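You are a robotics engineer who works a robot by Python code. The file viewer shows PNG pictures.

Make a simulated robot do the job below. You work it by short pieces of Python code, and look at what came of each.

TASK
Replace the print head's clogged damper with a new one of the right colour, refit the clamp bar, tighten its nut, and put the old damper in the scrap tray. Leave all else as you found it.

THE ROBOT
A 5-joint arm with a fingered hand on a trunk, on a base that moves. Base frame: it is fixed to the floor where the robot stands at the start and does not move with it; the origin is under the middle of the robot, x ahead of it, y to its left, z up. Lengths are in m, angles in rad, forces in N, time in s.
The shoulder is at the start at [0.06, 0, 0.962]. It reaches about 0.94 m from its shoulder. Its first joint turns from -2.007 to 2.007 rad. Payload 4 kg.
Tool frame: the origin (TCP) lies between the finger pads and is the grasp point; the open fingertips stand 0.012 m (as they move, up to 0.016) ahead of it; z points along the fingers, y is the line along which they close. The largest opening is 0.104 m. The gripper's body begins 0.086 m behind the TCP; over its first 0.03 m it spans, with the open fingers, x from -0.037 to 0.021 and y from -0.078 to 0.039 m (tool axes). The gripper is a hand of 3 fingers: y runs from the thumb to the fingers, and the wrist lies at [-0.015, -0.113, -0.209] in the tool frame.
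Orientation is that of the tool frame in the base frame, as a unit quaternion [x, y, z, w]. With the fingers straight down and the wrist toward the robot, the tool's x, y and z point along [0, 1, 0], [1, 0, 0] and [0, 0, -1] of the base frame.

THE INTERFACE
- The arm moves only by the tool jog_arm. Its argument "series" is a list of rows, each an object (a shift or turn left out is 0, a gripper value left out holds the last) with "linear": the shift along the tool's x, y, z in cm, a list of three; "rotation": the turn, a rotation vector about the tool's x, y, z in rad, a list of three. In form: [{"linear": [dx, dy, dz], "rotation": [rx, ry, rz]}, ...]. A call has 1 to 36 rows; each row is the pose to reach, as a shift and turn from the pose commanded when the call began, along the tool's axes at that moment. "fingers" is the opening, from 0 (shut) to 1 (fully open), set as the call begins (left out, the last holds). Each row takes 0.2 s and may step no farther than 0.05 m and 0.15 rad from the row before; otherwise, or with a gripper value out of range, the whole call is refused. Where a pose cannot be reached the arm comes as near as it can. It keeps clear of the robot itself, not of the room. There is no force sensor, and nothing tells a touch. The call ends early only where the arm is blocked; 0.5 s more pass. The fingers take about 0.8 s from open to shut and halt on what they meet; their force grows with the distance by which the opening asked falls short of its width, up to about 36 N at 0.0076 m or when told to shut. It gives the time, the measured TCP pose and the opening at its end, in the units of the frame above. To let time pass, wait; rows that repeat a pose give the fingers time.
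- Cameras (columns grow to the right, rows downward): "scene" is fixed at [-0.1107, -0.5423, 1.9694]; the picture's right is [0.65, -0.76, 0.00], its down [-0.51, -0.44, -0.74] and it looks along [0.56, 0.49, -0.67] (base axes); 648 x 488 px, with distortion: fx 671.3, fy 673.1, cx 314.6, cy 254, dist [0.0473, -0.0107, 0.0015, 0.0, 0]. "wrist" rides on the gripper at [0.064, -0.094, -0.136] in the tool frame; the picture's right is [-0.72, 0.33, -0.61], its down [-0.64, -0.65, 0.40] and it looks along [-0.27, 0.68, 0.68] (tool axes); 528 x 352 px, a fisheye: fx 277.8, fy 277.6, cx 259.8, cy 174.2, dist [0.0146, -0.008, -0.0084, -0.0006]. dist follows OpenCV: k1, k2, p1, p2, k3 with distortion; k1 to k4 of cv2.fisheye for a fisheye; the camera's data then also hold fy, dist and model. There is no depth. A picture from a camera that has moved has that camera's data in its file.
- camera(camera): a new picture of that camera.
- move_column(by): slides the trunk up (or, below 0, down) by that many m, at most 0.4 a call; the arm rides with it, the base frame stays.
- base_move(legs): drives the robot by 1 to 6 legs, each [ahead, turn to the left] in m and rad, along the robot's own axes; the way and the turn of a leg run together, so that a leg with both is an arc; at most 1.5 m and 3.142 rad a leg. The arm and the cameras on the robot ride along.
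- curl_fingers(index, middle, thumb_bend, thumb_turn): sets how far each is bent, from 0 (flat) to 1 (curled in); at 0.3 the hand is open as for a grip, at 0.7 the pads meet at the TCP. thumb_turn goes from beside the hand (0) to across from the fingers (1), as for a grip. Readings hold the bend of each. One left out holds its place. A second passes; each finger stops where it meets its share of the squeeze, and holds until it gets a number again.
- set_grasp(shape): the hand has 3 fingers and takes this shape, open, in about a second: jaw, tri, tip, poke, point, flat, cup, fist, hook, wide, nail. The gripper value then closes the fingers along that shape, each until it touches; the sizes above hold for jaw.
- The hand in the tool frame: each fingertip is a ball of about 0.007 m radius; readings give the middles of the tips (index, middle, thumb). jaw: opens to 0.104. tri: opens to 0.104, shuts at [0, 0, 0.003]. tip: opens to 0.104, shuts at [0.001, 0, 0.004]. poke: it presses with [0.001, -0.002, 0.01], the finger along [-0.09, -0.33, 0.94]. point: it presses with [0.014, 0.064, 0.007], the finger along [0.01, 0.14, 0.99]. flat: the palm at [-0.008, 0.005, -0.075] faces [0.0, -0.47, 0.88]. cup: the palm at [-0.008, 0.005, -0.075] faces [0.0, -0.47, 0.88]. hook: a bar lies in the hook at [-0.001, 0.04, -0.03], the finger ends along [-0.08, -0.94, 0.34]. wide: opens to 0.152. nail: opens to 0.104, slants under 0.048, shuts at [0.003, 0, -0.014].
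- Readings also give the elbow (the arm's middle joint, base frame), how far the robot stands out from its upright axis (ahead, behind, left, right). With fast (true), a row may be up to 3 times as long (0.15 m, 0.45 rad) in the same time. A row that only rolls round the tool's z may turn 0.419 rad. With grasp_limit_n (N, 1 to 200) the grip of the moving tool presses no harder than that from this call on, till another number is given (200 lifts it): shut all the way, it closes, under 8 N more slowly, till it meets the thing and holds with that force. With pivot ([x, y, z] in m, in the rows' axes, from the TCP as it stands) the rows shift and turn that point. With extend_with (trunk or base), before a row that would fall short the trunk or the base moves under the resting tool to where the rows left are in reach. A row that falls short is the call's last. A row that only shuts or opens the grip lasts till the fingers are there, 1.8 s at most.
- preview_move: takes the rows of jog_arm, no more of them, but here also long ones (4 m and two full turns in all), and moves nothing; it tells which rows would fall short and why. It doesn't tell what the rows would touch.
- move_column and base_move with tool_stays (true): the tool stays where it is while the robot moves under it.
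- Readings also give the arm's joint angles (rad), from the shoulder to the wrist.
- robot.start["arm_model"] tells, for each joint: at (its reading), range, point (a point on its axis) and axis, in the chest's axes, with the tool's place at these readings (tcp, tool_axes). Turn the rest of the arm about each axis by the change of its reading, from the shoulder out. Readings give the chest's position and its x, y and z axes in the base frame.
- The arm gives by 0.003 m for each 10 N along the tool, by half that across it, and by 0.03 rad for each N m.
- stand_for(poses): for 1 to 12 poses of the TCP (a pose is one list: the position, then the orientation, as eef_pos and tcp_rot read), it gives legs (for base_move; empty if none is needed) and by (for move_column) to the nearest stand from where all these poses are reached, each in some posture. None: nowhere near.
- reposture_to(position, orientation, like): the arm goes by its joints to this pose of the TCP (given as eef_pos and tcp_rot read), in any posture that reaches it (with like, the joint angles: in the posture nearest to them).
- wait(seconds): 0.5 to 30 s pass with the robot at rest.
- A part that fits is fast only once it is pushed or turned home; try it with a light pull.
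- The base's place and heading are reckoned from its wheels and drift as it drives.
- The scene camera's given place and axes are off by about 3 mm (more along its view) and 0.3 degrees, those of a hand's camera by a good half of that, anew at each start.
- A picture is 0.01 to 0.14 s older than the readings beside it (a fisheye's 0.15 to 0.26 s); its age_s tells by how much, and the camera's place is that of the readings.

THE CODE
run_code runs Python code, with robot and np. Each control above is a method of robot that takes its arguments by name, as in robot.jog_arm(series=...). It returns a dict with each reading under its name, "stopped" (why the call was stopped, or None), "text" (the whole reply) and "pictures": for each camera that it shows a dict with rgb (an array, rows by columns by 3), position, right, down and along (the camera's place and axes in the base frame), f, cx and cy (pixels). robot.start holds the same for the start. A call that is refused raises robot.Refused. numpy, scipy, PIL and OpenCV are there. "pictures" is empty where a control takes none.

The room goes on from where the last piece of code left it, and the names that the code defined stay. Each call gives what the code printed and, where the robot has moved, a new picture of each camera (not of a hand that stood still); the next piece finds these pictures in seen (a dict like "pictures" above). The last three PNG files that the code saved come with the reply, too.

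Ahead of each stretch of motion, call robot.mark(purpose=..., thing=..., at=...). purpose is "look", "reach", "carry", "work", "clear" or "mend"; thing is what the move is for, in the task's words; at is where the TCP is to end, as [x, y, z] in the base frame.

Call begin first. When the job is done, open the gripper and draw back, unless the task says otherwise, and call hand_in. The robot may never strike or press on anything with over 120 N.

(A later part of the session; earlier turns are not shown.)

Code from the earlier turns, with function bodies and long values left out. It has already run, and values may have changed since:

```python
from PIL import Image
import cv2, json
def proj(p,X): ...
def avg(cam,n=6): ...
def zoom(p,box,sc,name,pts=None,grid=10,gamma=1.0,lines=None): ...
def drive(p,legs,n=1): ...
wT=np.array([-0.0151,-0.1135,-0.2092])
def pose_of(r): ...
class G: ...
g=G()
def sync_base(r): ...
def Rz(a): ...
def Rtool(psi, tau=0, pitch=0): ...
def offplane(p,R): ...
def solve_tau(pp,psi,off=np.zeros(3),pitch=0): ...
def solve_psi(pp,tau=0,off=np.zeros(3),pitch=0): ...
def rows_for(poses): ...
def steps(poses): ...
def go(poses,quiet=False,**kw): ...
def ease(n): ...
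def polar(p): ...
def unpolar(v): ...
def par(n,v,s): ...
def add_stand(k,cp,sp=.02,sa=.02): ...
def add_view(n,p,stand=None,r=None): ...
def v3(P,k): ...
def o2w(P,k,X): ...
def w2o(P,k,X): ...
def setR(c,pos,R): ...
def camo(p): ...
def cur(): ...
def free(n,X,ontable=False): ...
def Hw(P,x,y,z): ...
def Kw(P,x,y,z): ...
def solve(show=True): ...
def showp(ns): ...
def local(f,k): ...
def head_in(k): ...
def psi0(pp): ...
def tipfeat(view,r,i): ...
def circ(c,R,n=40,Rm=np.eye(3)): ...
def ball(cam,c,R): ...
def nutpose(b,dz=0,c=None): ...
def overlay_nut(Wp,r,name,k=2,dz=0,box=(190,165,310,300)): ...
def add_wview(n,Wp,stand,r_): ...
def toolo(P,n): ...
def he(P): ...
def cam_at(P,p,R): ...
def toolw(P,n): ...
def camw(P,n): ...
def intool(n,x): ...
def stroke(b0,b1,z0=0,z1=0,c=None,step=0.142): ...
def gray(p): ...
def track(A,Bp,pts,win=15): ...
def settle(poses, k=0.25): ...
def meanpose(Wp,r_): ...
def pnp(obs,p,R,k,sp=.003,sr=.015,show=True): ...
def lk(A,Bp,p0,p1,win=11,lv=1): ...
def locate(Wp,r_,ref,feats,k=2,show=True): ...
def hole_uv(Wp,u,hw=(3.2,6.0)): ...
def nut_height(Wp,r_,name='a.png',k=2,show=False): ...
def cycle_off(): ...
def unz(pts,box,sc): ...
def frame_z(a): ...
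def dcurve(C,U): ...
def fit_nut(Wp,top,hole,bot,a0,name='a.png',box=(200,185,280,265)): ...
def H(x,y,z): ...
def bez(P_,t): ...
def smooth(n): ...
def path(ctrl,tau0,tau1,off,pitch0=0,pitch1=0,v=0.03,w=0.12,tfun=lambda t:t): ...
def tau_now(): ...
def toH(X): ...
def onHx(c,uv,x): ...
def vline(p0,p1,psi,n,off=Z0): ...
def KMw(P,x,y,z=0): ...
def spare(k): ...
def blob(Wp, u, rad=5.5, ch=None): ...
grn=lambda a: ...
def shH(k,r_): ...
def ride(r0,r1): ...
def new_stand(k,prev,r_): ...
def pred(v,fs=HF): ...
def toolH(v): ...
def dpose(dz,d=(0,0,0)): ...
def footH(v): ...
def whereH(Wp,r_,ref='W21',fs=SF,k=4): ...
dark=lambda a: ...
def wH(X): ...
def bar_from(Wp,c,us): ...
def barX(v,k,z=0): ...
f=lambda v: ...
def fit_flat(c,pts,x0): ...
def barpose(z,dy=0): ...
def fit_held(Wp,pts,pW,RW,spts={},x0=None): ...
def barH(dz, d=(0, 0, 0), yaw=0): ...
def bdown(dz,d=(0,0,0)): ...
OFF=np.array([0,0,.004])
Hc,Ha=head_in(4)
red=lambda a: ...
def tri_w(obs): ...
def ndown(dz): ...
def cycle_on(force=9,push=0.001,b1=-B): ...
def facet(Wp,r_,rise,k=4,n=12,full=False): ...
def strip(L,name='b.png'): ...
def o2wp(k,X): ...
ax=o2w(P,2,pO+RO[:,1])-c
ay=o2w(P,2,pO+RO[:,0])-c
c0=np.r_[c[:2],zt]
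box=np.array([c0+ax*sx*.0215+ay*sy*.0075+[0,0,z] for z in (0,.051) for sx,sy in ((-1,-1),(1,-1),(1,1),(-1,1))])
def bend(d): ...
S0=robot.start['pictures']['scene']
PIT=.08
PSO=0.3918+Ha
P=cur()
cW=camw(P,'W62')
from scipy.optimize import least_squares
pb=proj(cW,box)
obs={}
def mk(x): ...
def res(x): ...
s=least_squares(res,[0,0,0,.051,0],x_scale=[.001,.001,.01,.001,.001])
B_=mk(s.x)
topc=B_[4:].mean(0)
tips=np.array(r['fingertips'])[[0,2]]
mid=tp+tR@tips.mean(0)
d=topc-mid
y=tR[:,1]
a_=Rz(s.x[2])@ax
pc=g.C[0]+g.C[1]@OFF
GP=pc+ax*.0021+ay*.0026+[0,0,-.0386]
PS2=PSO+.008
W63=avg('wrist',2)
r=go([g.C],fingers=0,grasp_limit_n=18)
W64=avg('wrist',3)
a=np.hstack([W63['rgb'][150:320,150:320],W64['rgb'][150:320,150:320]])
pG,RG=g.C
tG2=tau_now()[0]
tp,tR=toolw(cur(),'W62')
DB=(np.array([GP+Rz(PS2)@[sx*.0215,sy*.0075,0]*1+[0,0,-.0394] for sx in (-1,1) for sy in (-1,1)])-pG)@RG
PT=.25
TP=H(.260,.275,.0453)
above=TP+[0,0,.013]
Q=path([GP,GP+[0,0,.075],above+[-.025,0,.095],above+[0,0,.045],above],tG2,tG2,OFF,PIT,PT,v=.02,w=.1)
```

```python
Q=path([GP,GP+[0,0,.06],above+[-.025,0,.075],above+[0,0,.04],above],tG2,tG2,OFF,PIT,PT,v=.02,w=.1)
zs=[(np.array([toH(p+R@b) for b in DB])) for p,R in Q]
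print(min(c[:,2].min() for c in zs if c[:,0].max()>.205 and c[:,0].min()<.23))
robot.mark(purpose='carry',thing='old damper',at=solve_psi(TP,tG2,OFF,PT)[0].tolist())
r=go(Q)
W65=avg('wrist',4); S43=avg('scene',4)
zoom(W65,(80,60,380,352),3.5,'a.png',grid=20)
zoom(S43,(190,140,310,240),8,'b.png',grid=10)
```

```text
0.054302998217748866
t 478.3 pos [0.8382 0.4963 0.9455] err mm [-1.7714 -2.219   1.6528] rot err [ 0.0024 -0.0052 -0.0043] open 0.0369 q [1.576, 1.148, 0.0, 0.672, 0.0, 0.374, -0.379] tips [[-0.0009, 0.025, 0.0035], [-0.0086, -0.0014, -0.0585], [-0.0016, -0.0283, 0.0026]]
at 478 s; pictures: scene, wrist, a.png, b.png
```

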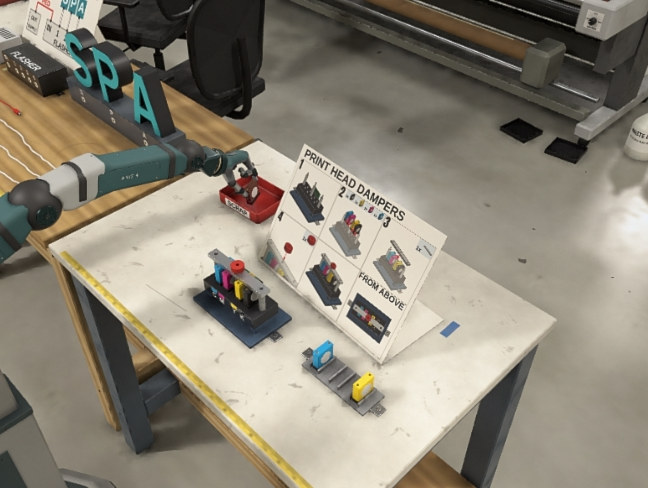

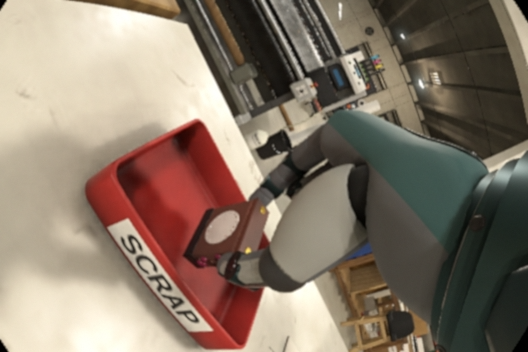

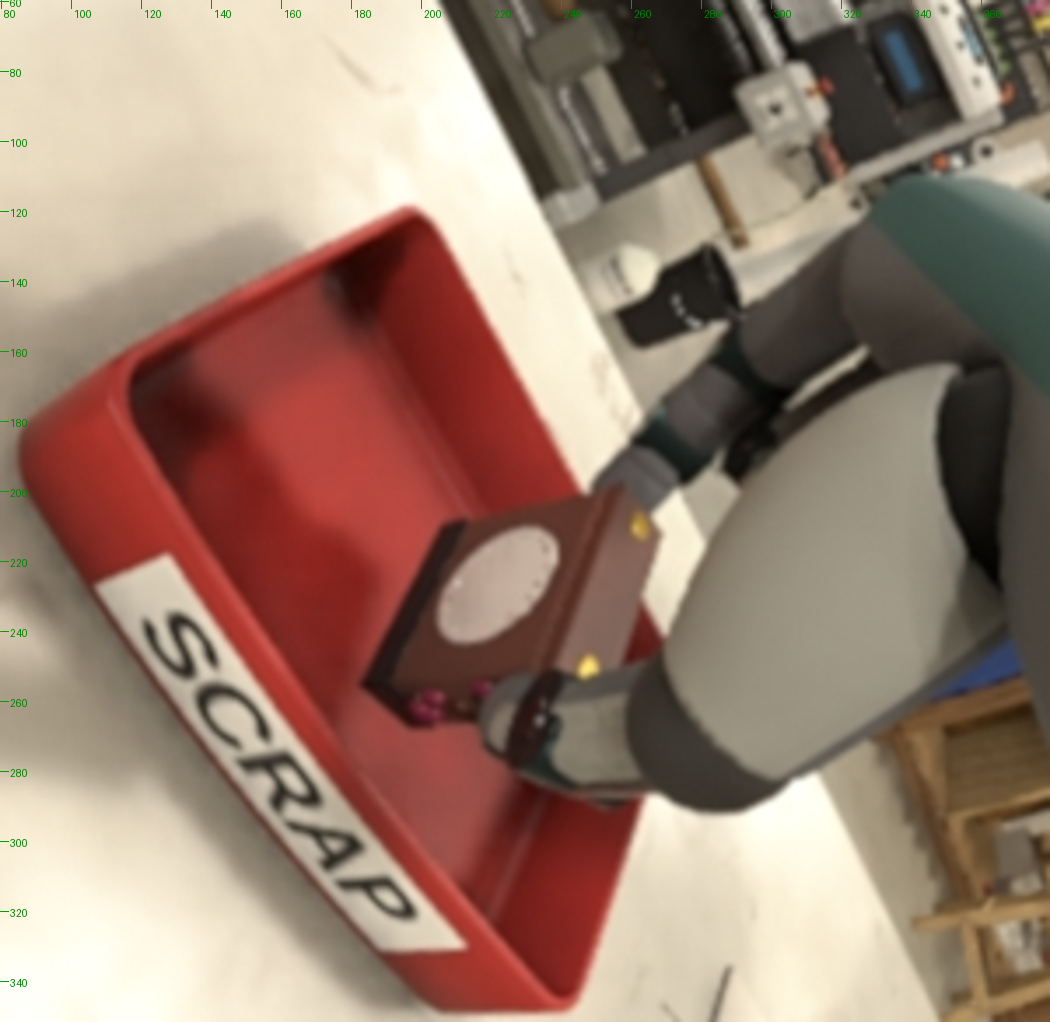

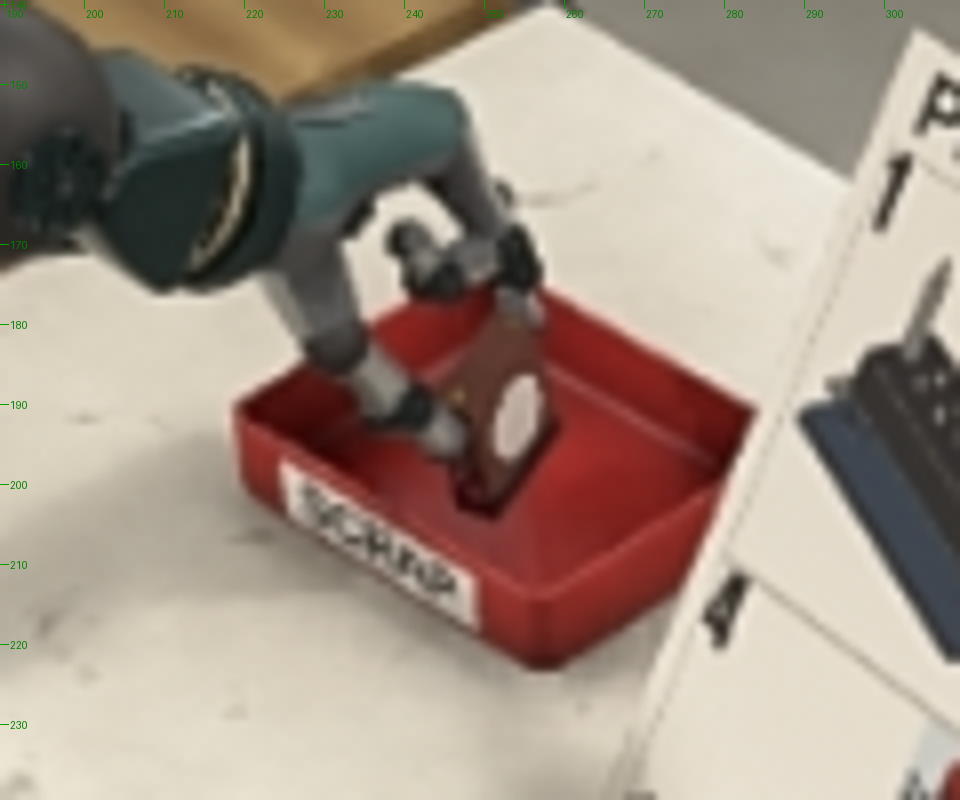

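```python
Q=[solve_psi(above+(TP+[.001,0,0]-above)*t,tG2,OFF,PT)[:2] for t in smooth(4)]
r=go(Q)
W66=avg('wrist',2)
robot.mark(purpose='clear',thing='old damper',at=(g.C[0]+[0,0,.05]).tolist())
r=go([g.C],fingers=.54)
W67=avg('wrist',3)
a=np.hstack([W66['rgb'][140:330,140:320],W67['rgb'][140:330,140:320]])
Image.fromarray(a).resize((a.shape[1]*4,a.shape[0]*4),Image.BICUBIC).save('a.png')
```

```text
t 479.3 pos [0.8388 0.4972 0.9332] err mm [-2.1713 -1.3189  2.3528] rot err [ 0.0024 -0.0052 -0.0043] open 0.0369 q [1.576, 1.169, 0.0, 0.668, 0.0, 0.356, -0.379] tips [[-0.0009, 0.025, 0.0035], [-0.0086, -0.0014, -0.0585], [-0.003, -0.0283, 0.0029]]
t 480.5 pos [0.8392 0.4969 0.9306] err mm [-1.7713 -1.6189 -0.2472] rot err [ 0.0036 -0.0037 -0.0043] open 0.0561 q [1.576, 1.169, 0.0, 0.67, 0.0, 0.354, -0.379] tips [[-0.0003, 0.0352, 0.0043], [-0.0085, -0.0038, -0.0481], [-0.0003, -0.0362, 0.0032]]
at 481 s; pictures: scene, wrist, a.png
```

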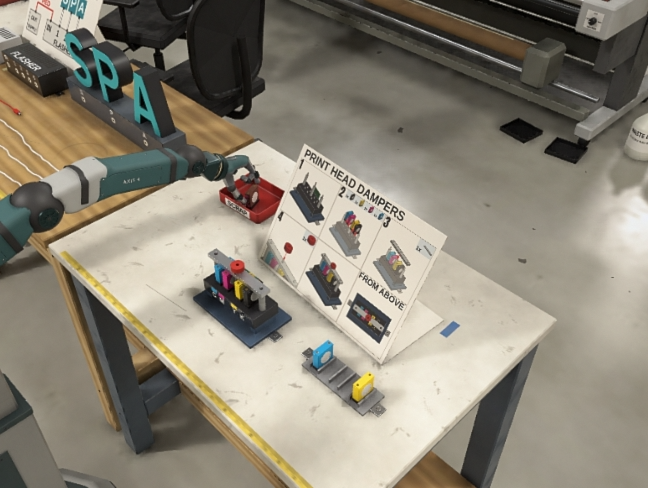

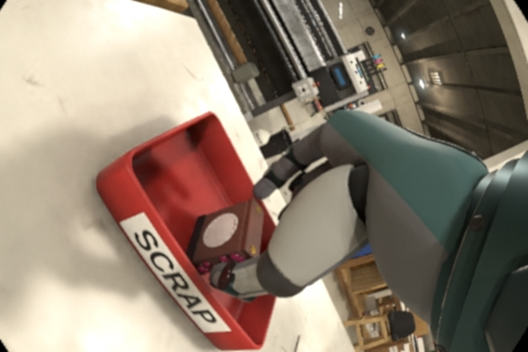

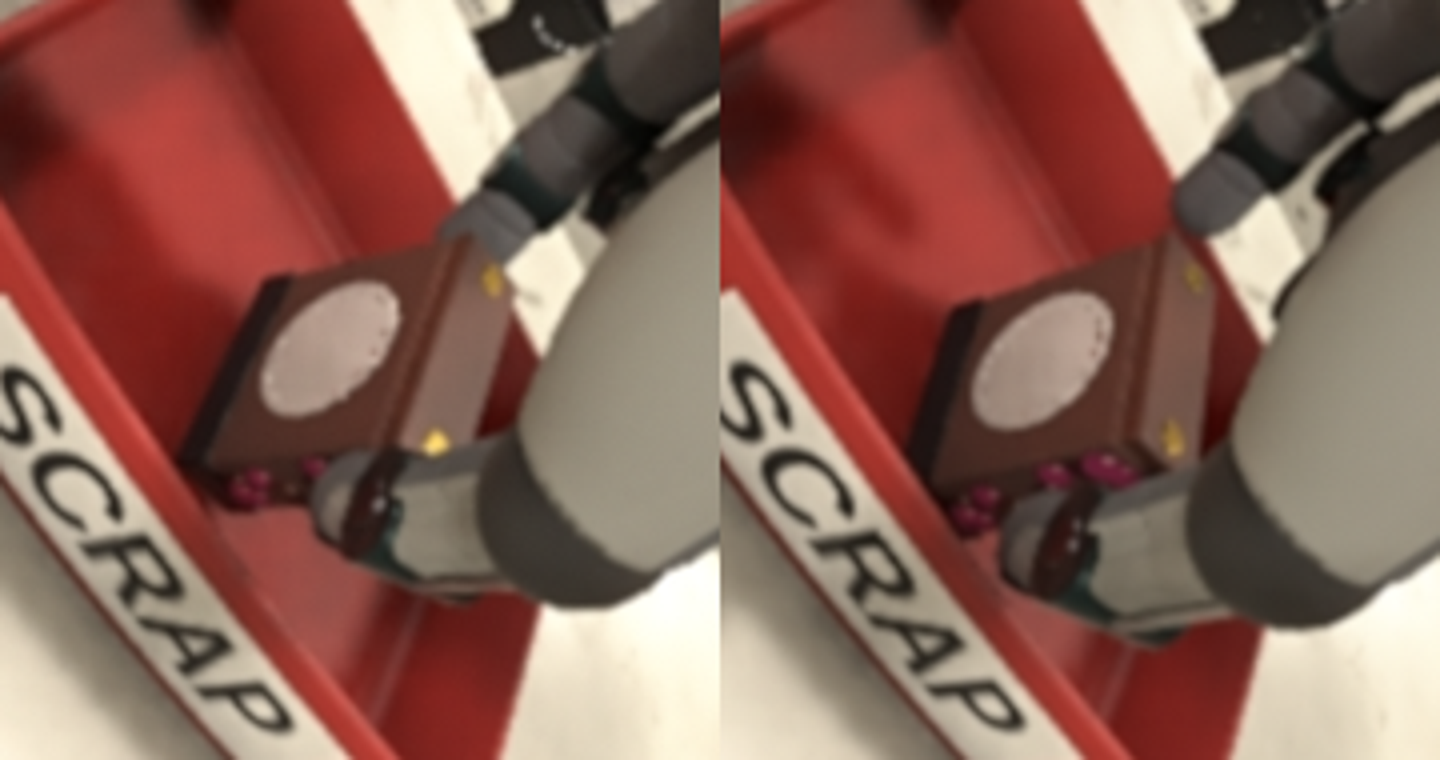

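```python
pc=g.C[0]+g.C[1]@OFF
up=pc+Rz(Ha)@[-.003,0,.05]; end=H(.04,.28,.22)
Q1=path([pc,pc+[0,0,.03],up],tG2,tG2,OFF,PT,PT,v=.022)
robot.mark(purpose='clear',thing='old damper',at=solve_psi(end,tG2,OFF,PT)[0].tolist())
r=go(Q1)
Q2=path([up,up+Rz(Ha)@[-.02,0,.05],end+Rz(Ha)@[.08,0,-.01],end],tG2,tG2,OFF,PT,PT,v=.035)
r=go(Q2,fingers=1)
S44=avg('scene',8); W68=avg('wrist',4)
zoom(S44,(140,130,460,440),4,'a.png',grid=0)
a=np.hstack([S0['rgb'][160:345,185:300],S44['rgb'][160:345,185:300]])
Image.fromarray(a).resize((a.shape[1]*6,a.shape[0]*6),Image.BICUBIC).save('b.png')
d=np.abs(cv2.GaussianBlur(S44['rgb'].astype(float),(0,0),1)-cv2.GaussianBlur(S0['rgb'].astype(float),(0,0),1)).max(2)
Image.fromarray(np.clip(d*3,0,255).astype(np.uint8)).resize((1296,976)).save('c.png')
```

```text
t 481.8 pos [0.8367 0.4982 0.9813] err mm [-1.2818 -0.57    0.4528] rot err [ 0.0048 -0.005  -0.0025] open 0.0562 q [1.576, 1.112, 0.0, 0.641, 0.0, 0.442, -0.377] tips [[-0.0003, 0.0352, 0.0043], [-0.0088, -0.0027, -0.0478], [-0.0003, -0.0362, 0.0032]]
t 484.2 pos [0.619  0.5213 1.1082] err mm [-2.152  -0.6034  2.6528] rot err [ 0.0008 -0.004  -0.0044] open 0.0975 q [1.566, 0.239, 0.0, 1.733, 0.0, 0.222, -0.38] tips [[-0.0005, 0.058, 0.0014], [-0.0088, -0.0027, -0.0478], [0.0, -0.0585, 0.0014]]
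at 486 s; pictures: scene, wrist, a.png, b.png, c.png
```

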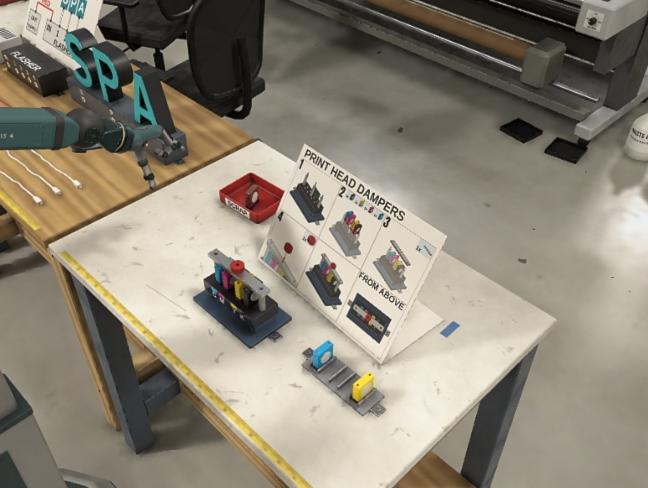

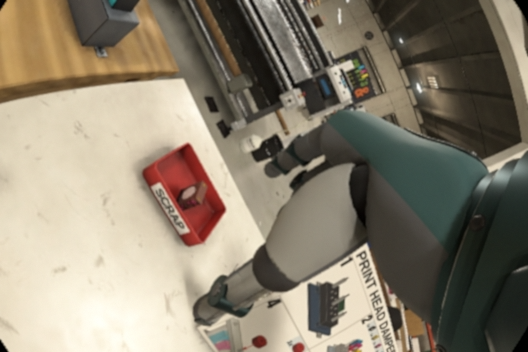

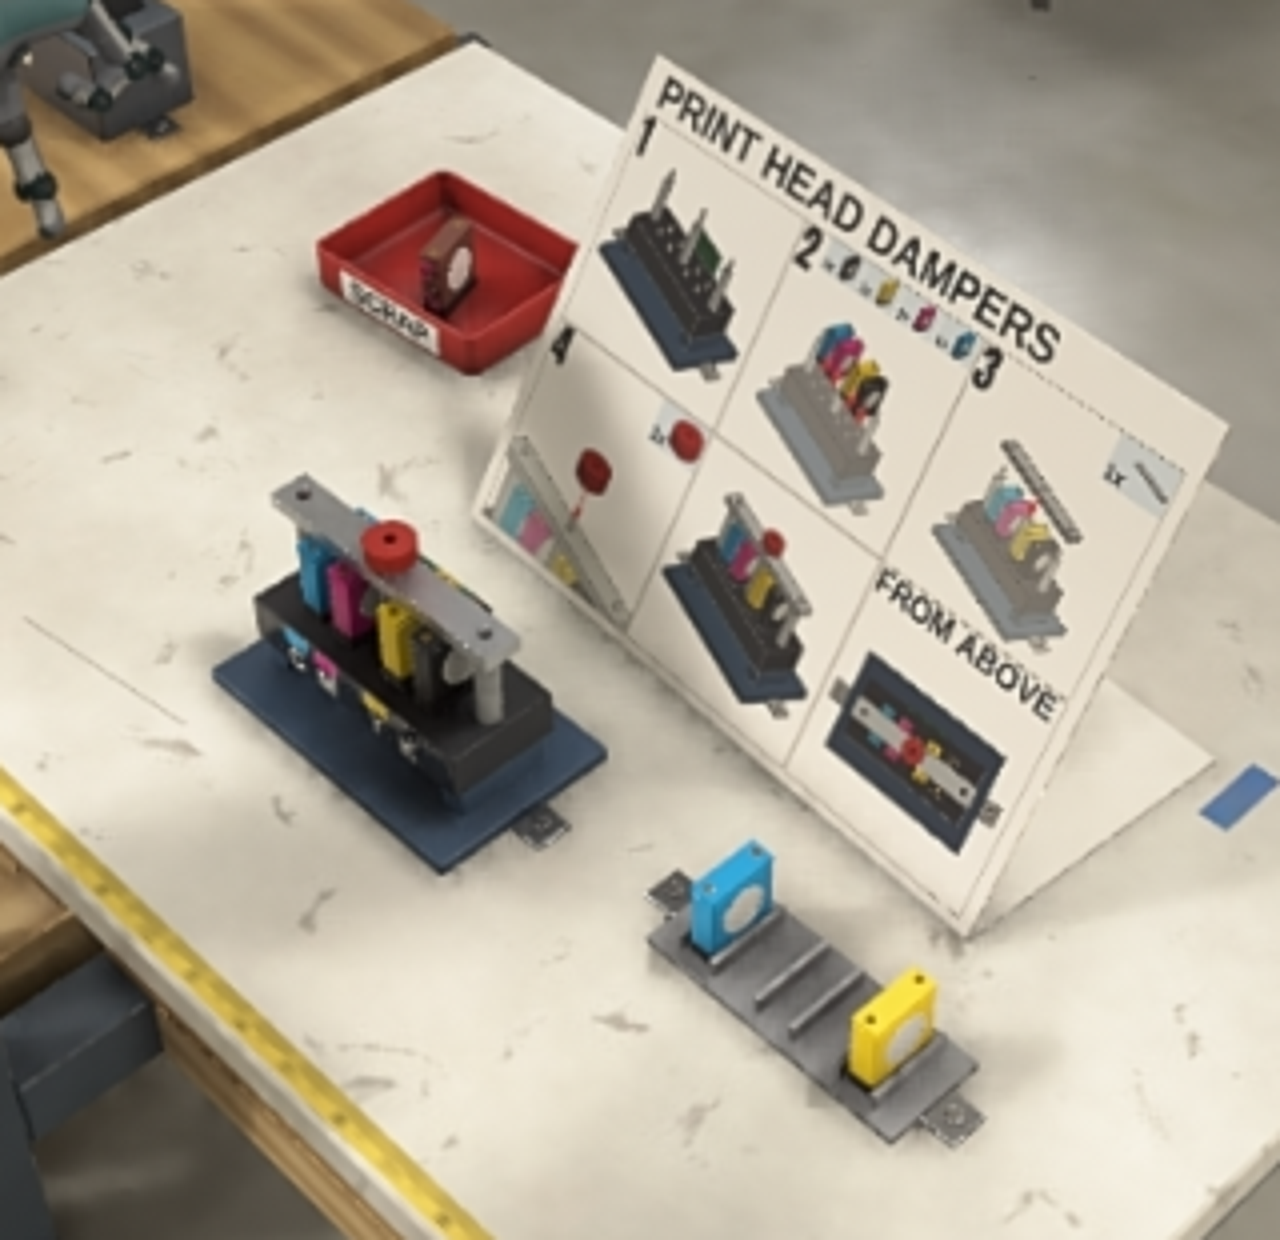

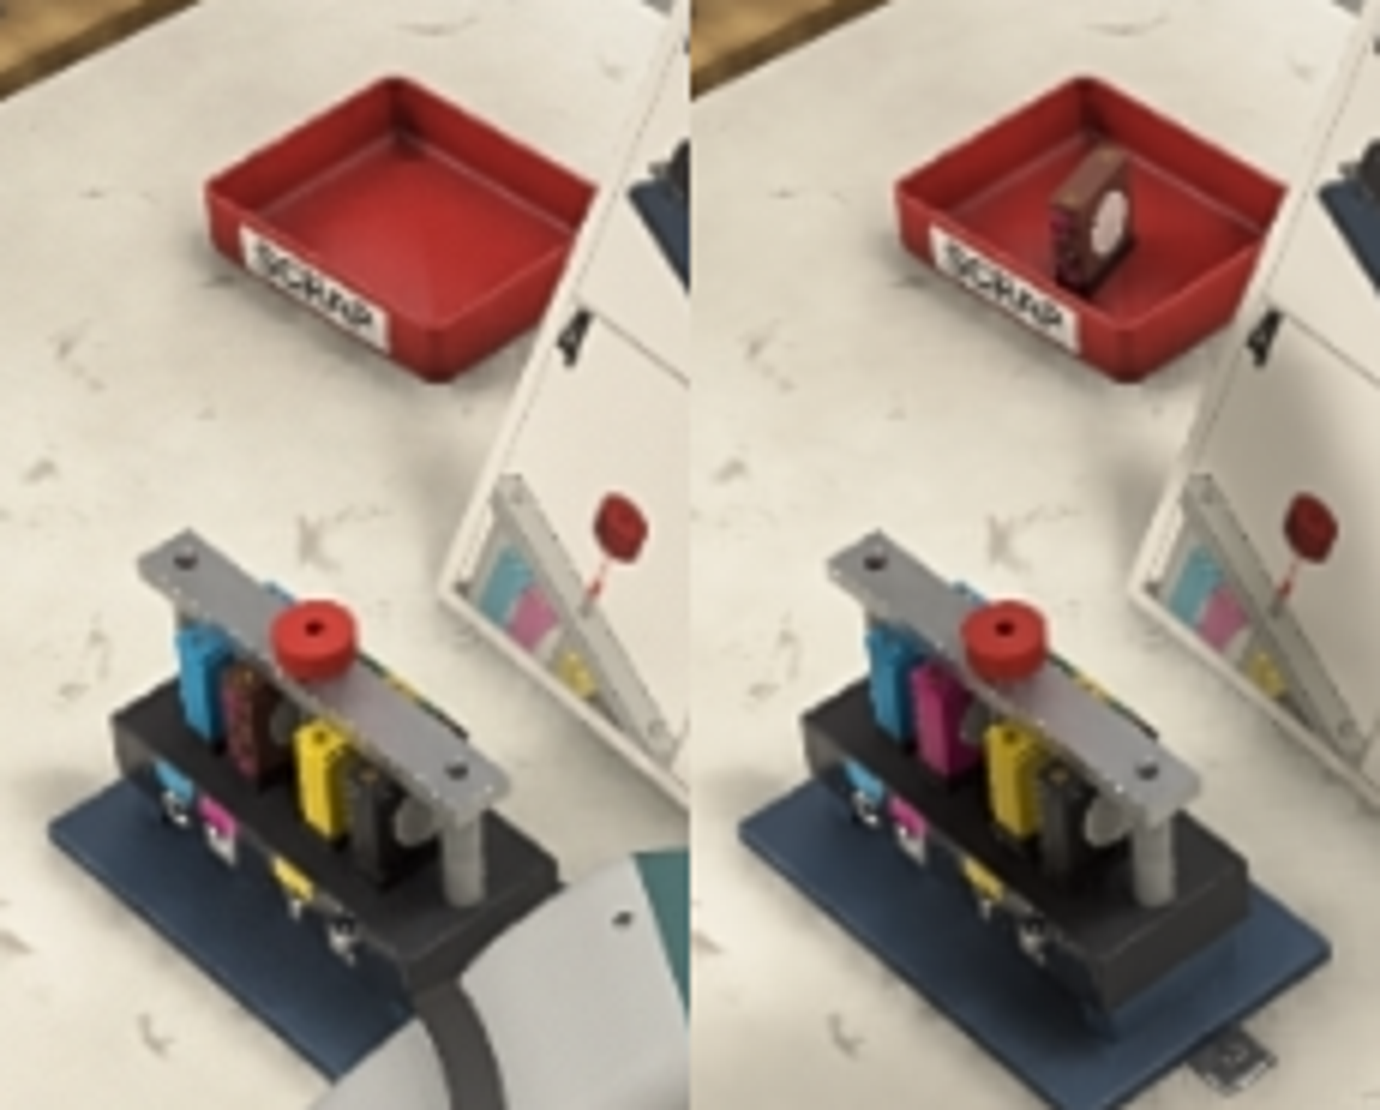

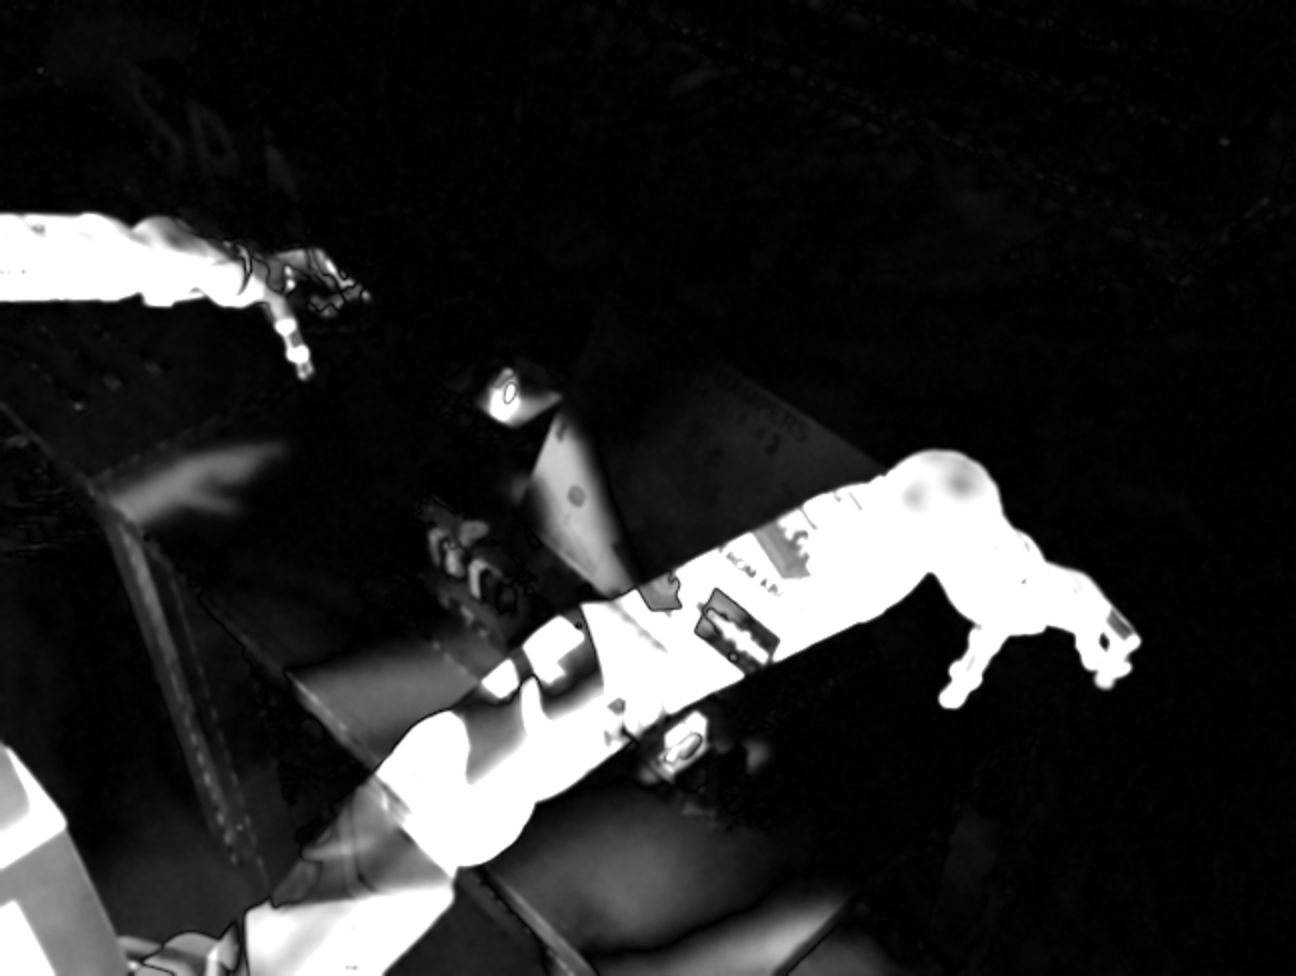

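Request:
hand_in()

```text
Handed in.
```

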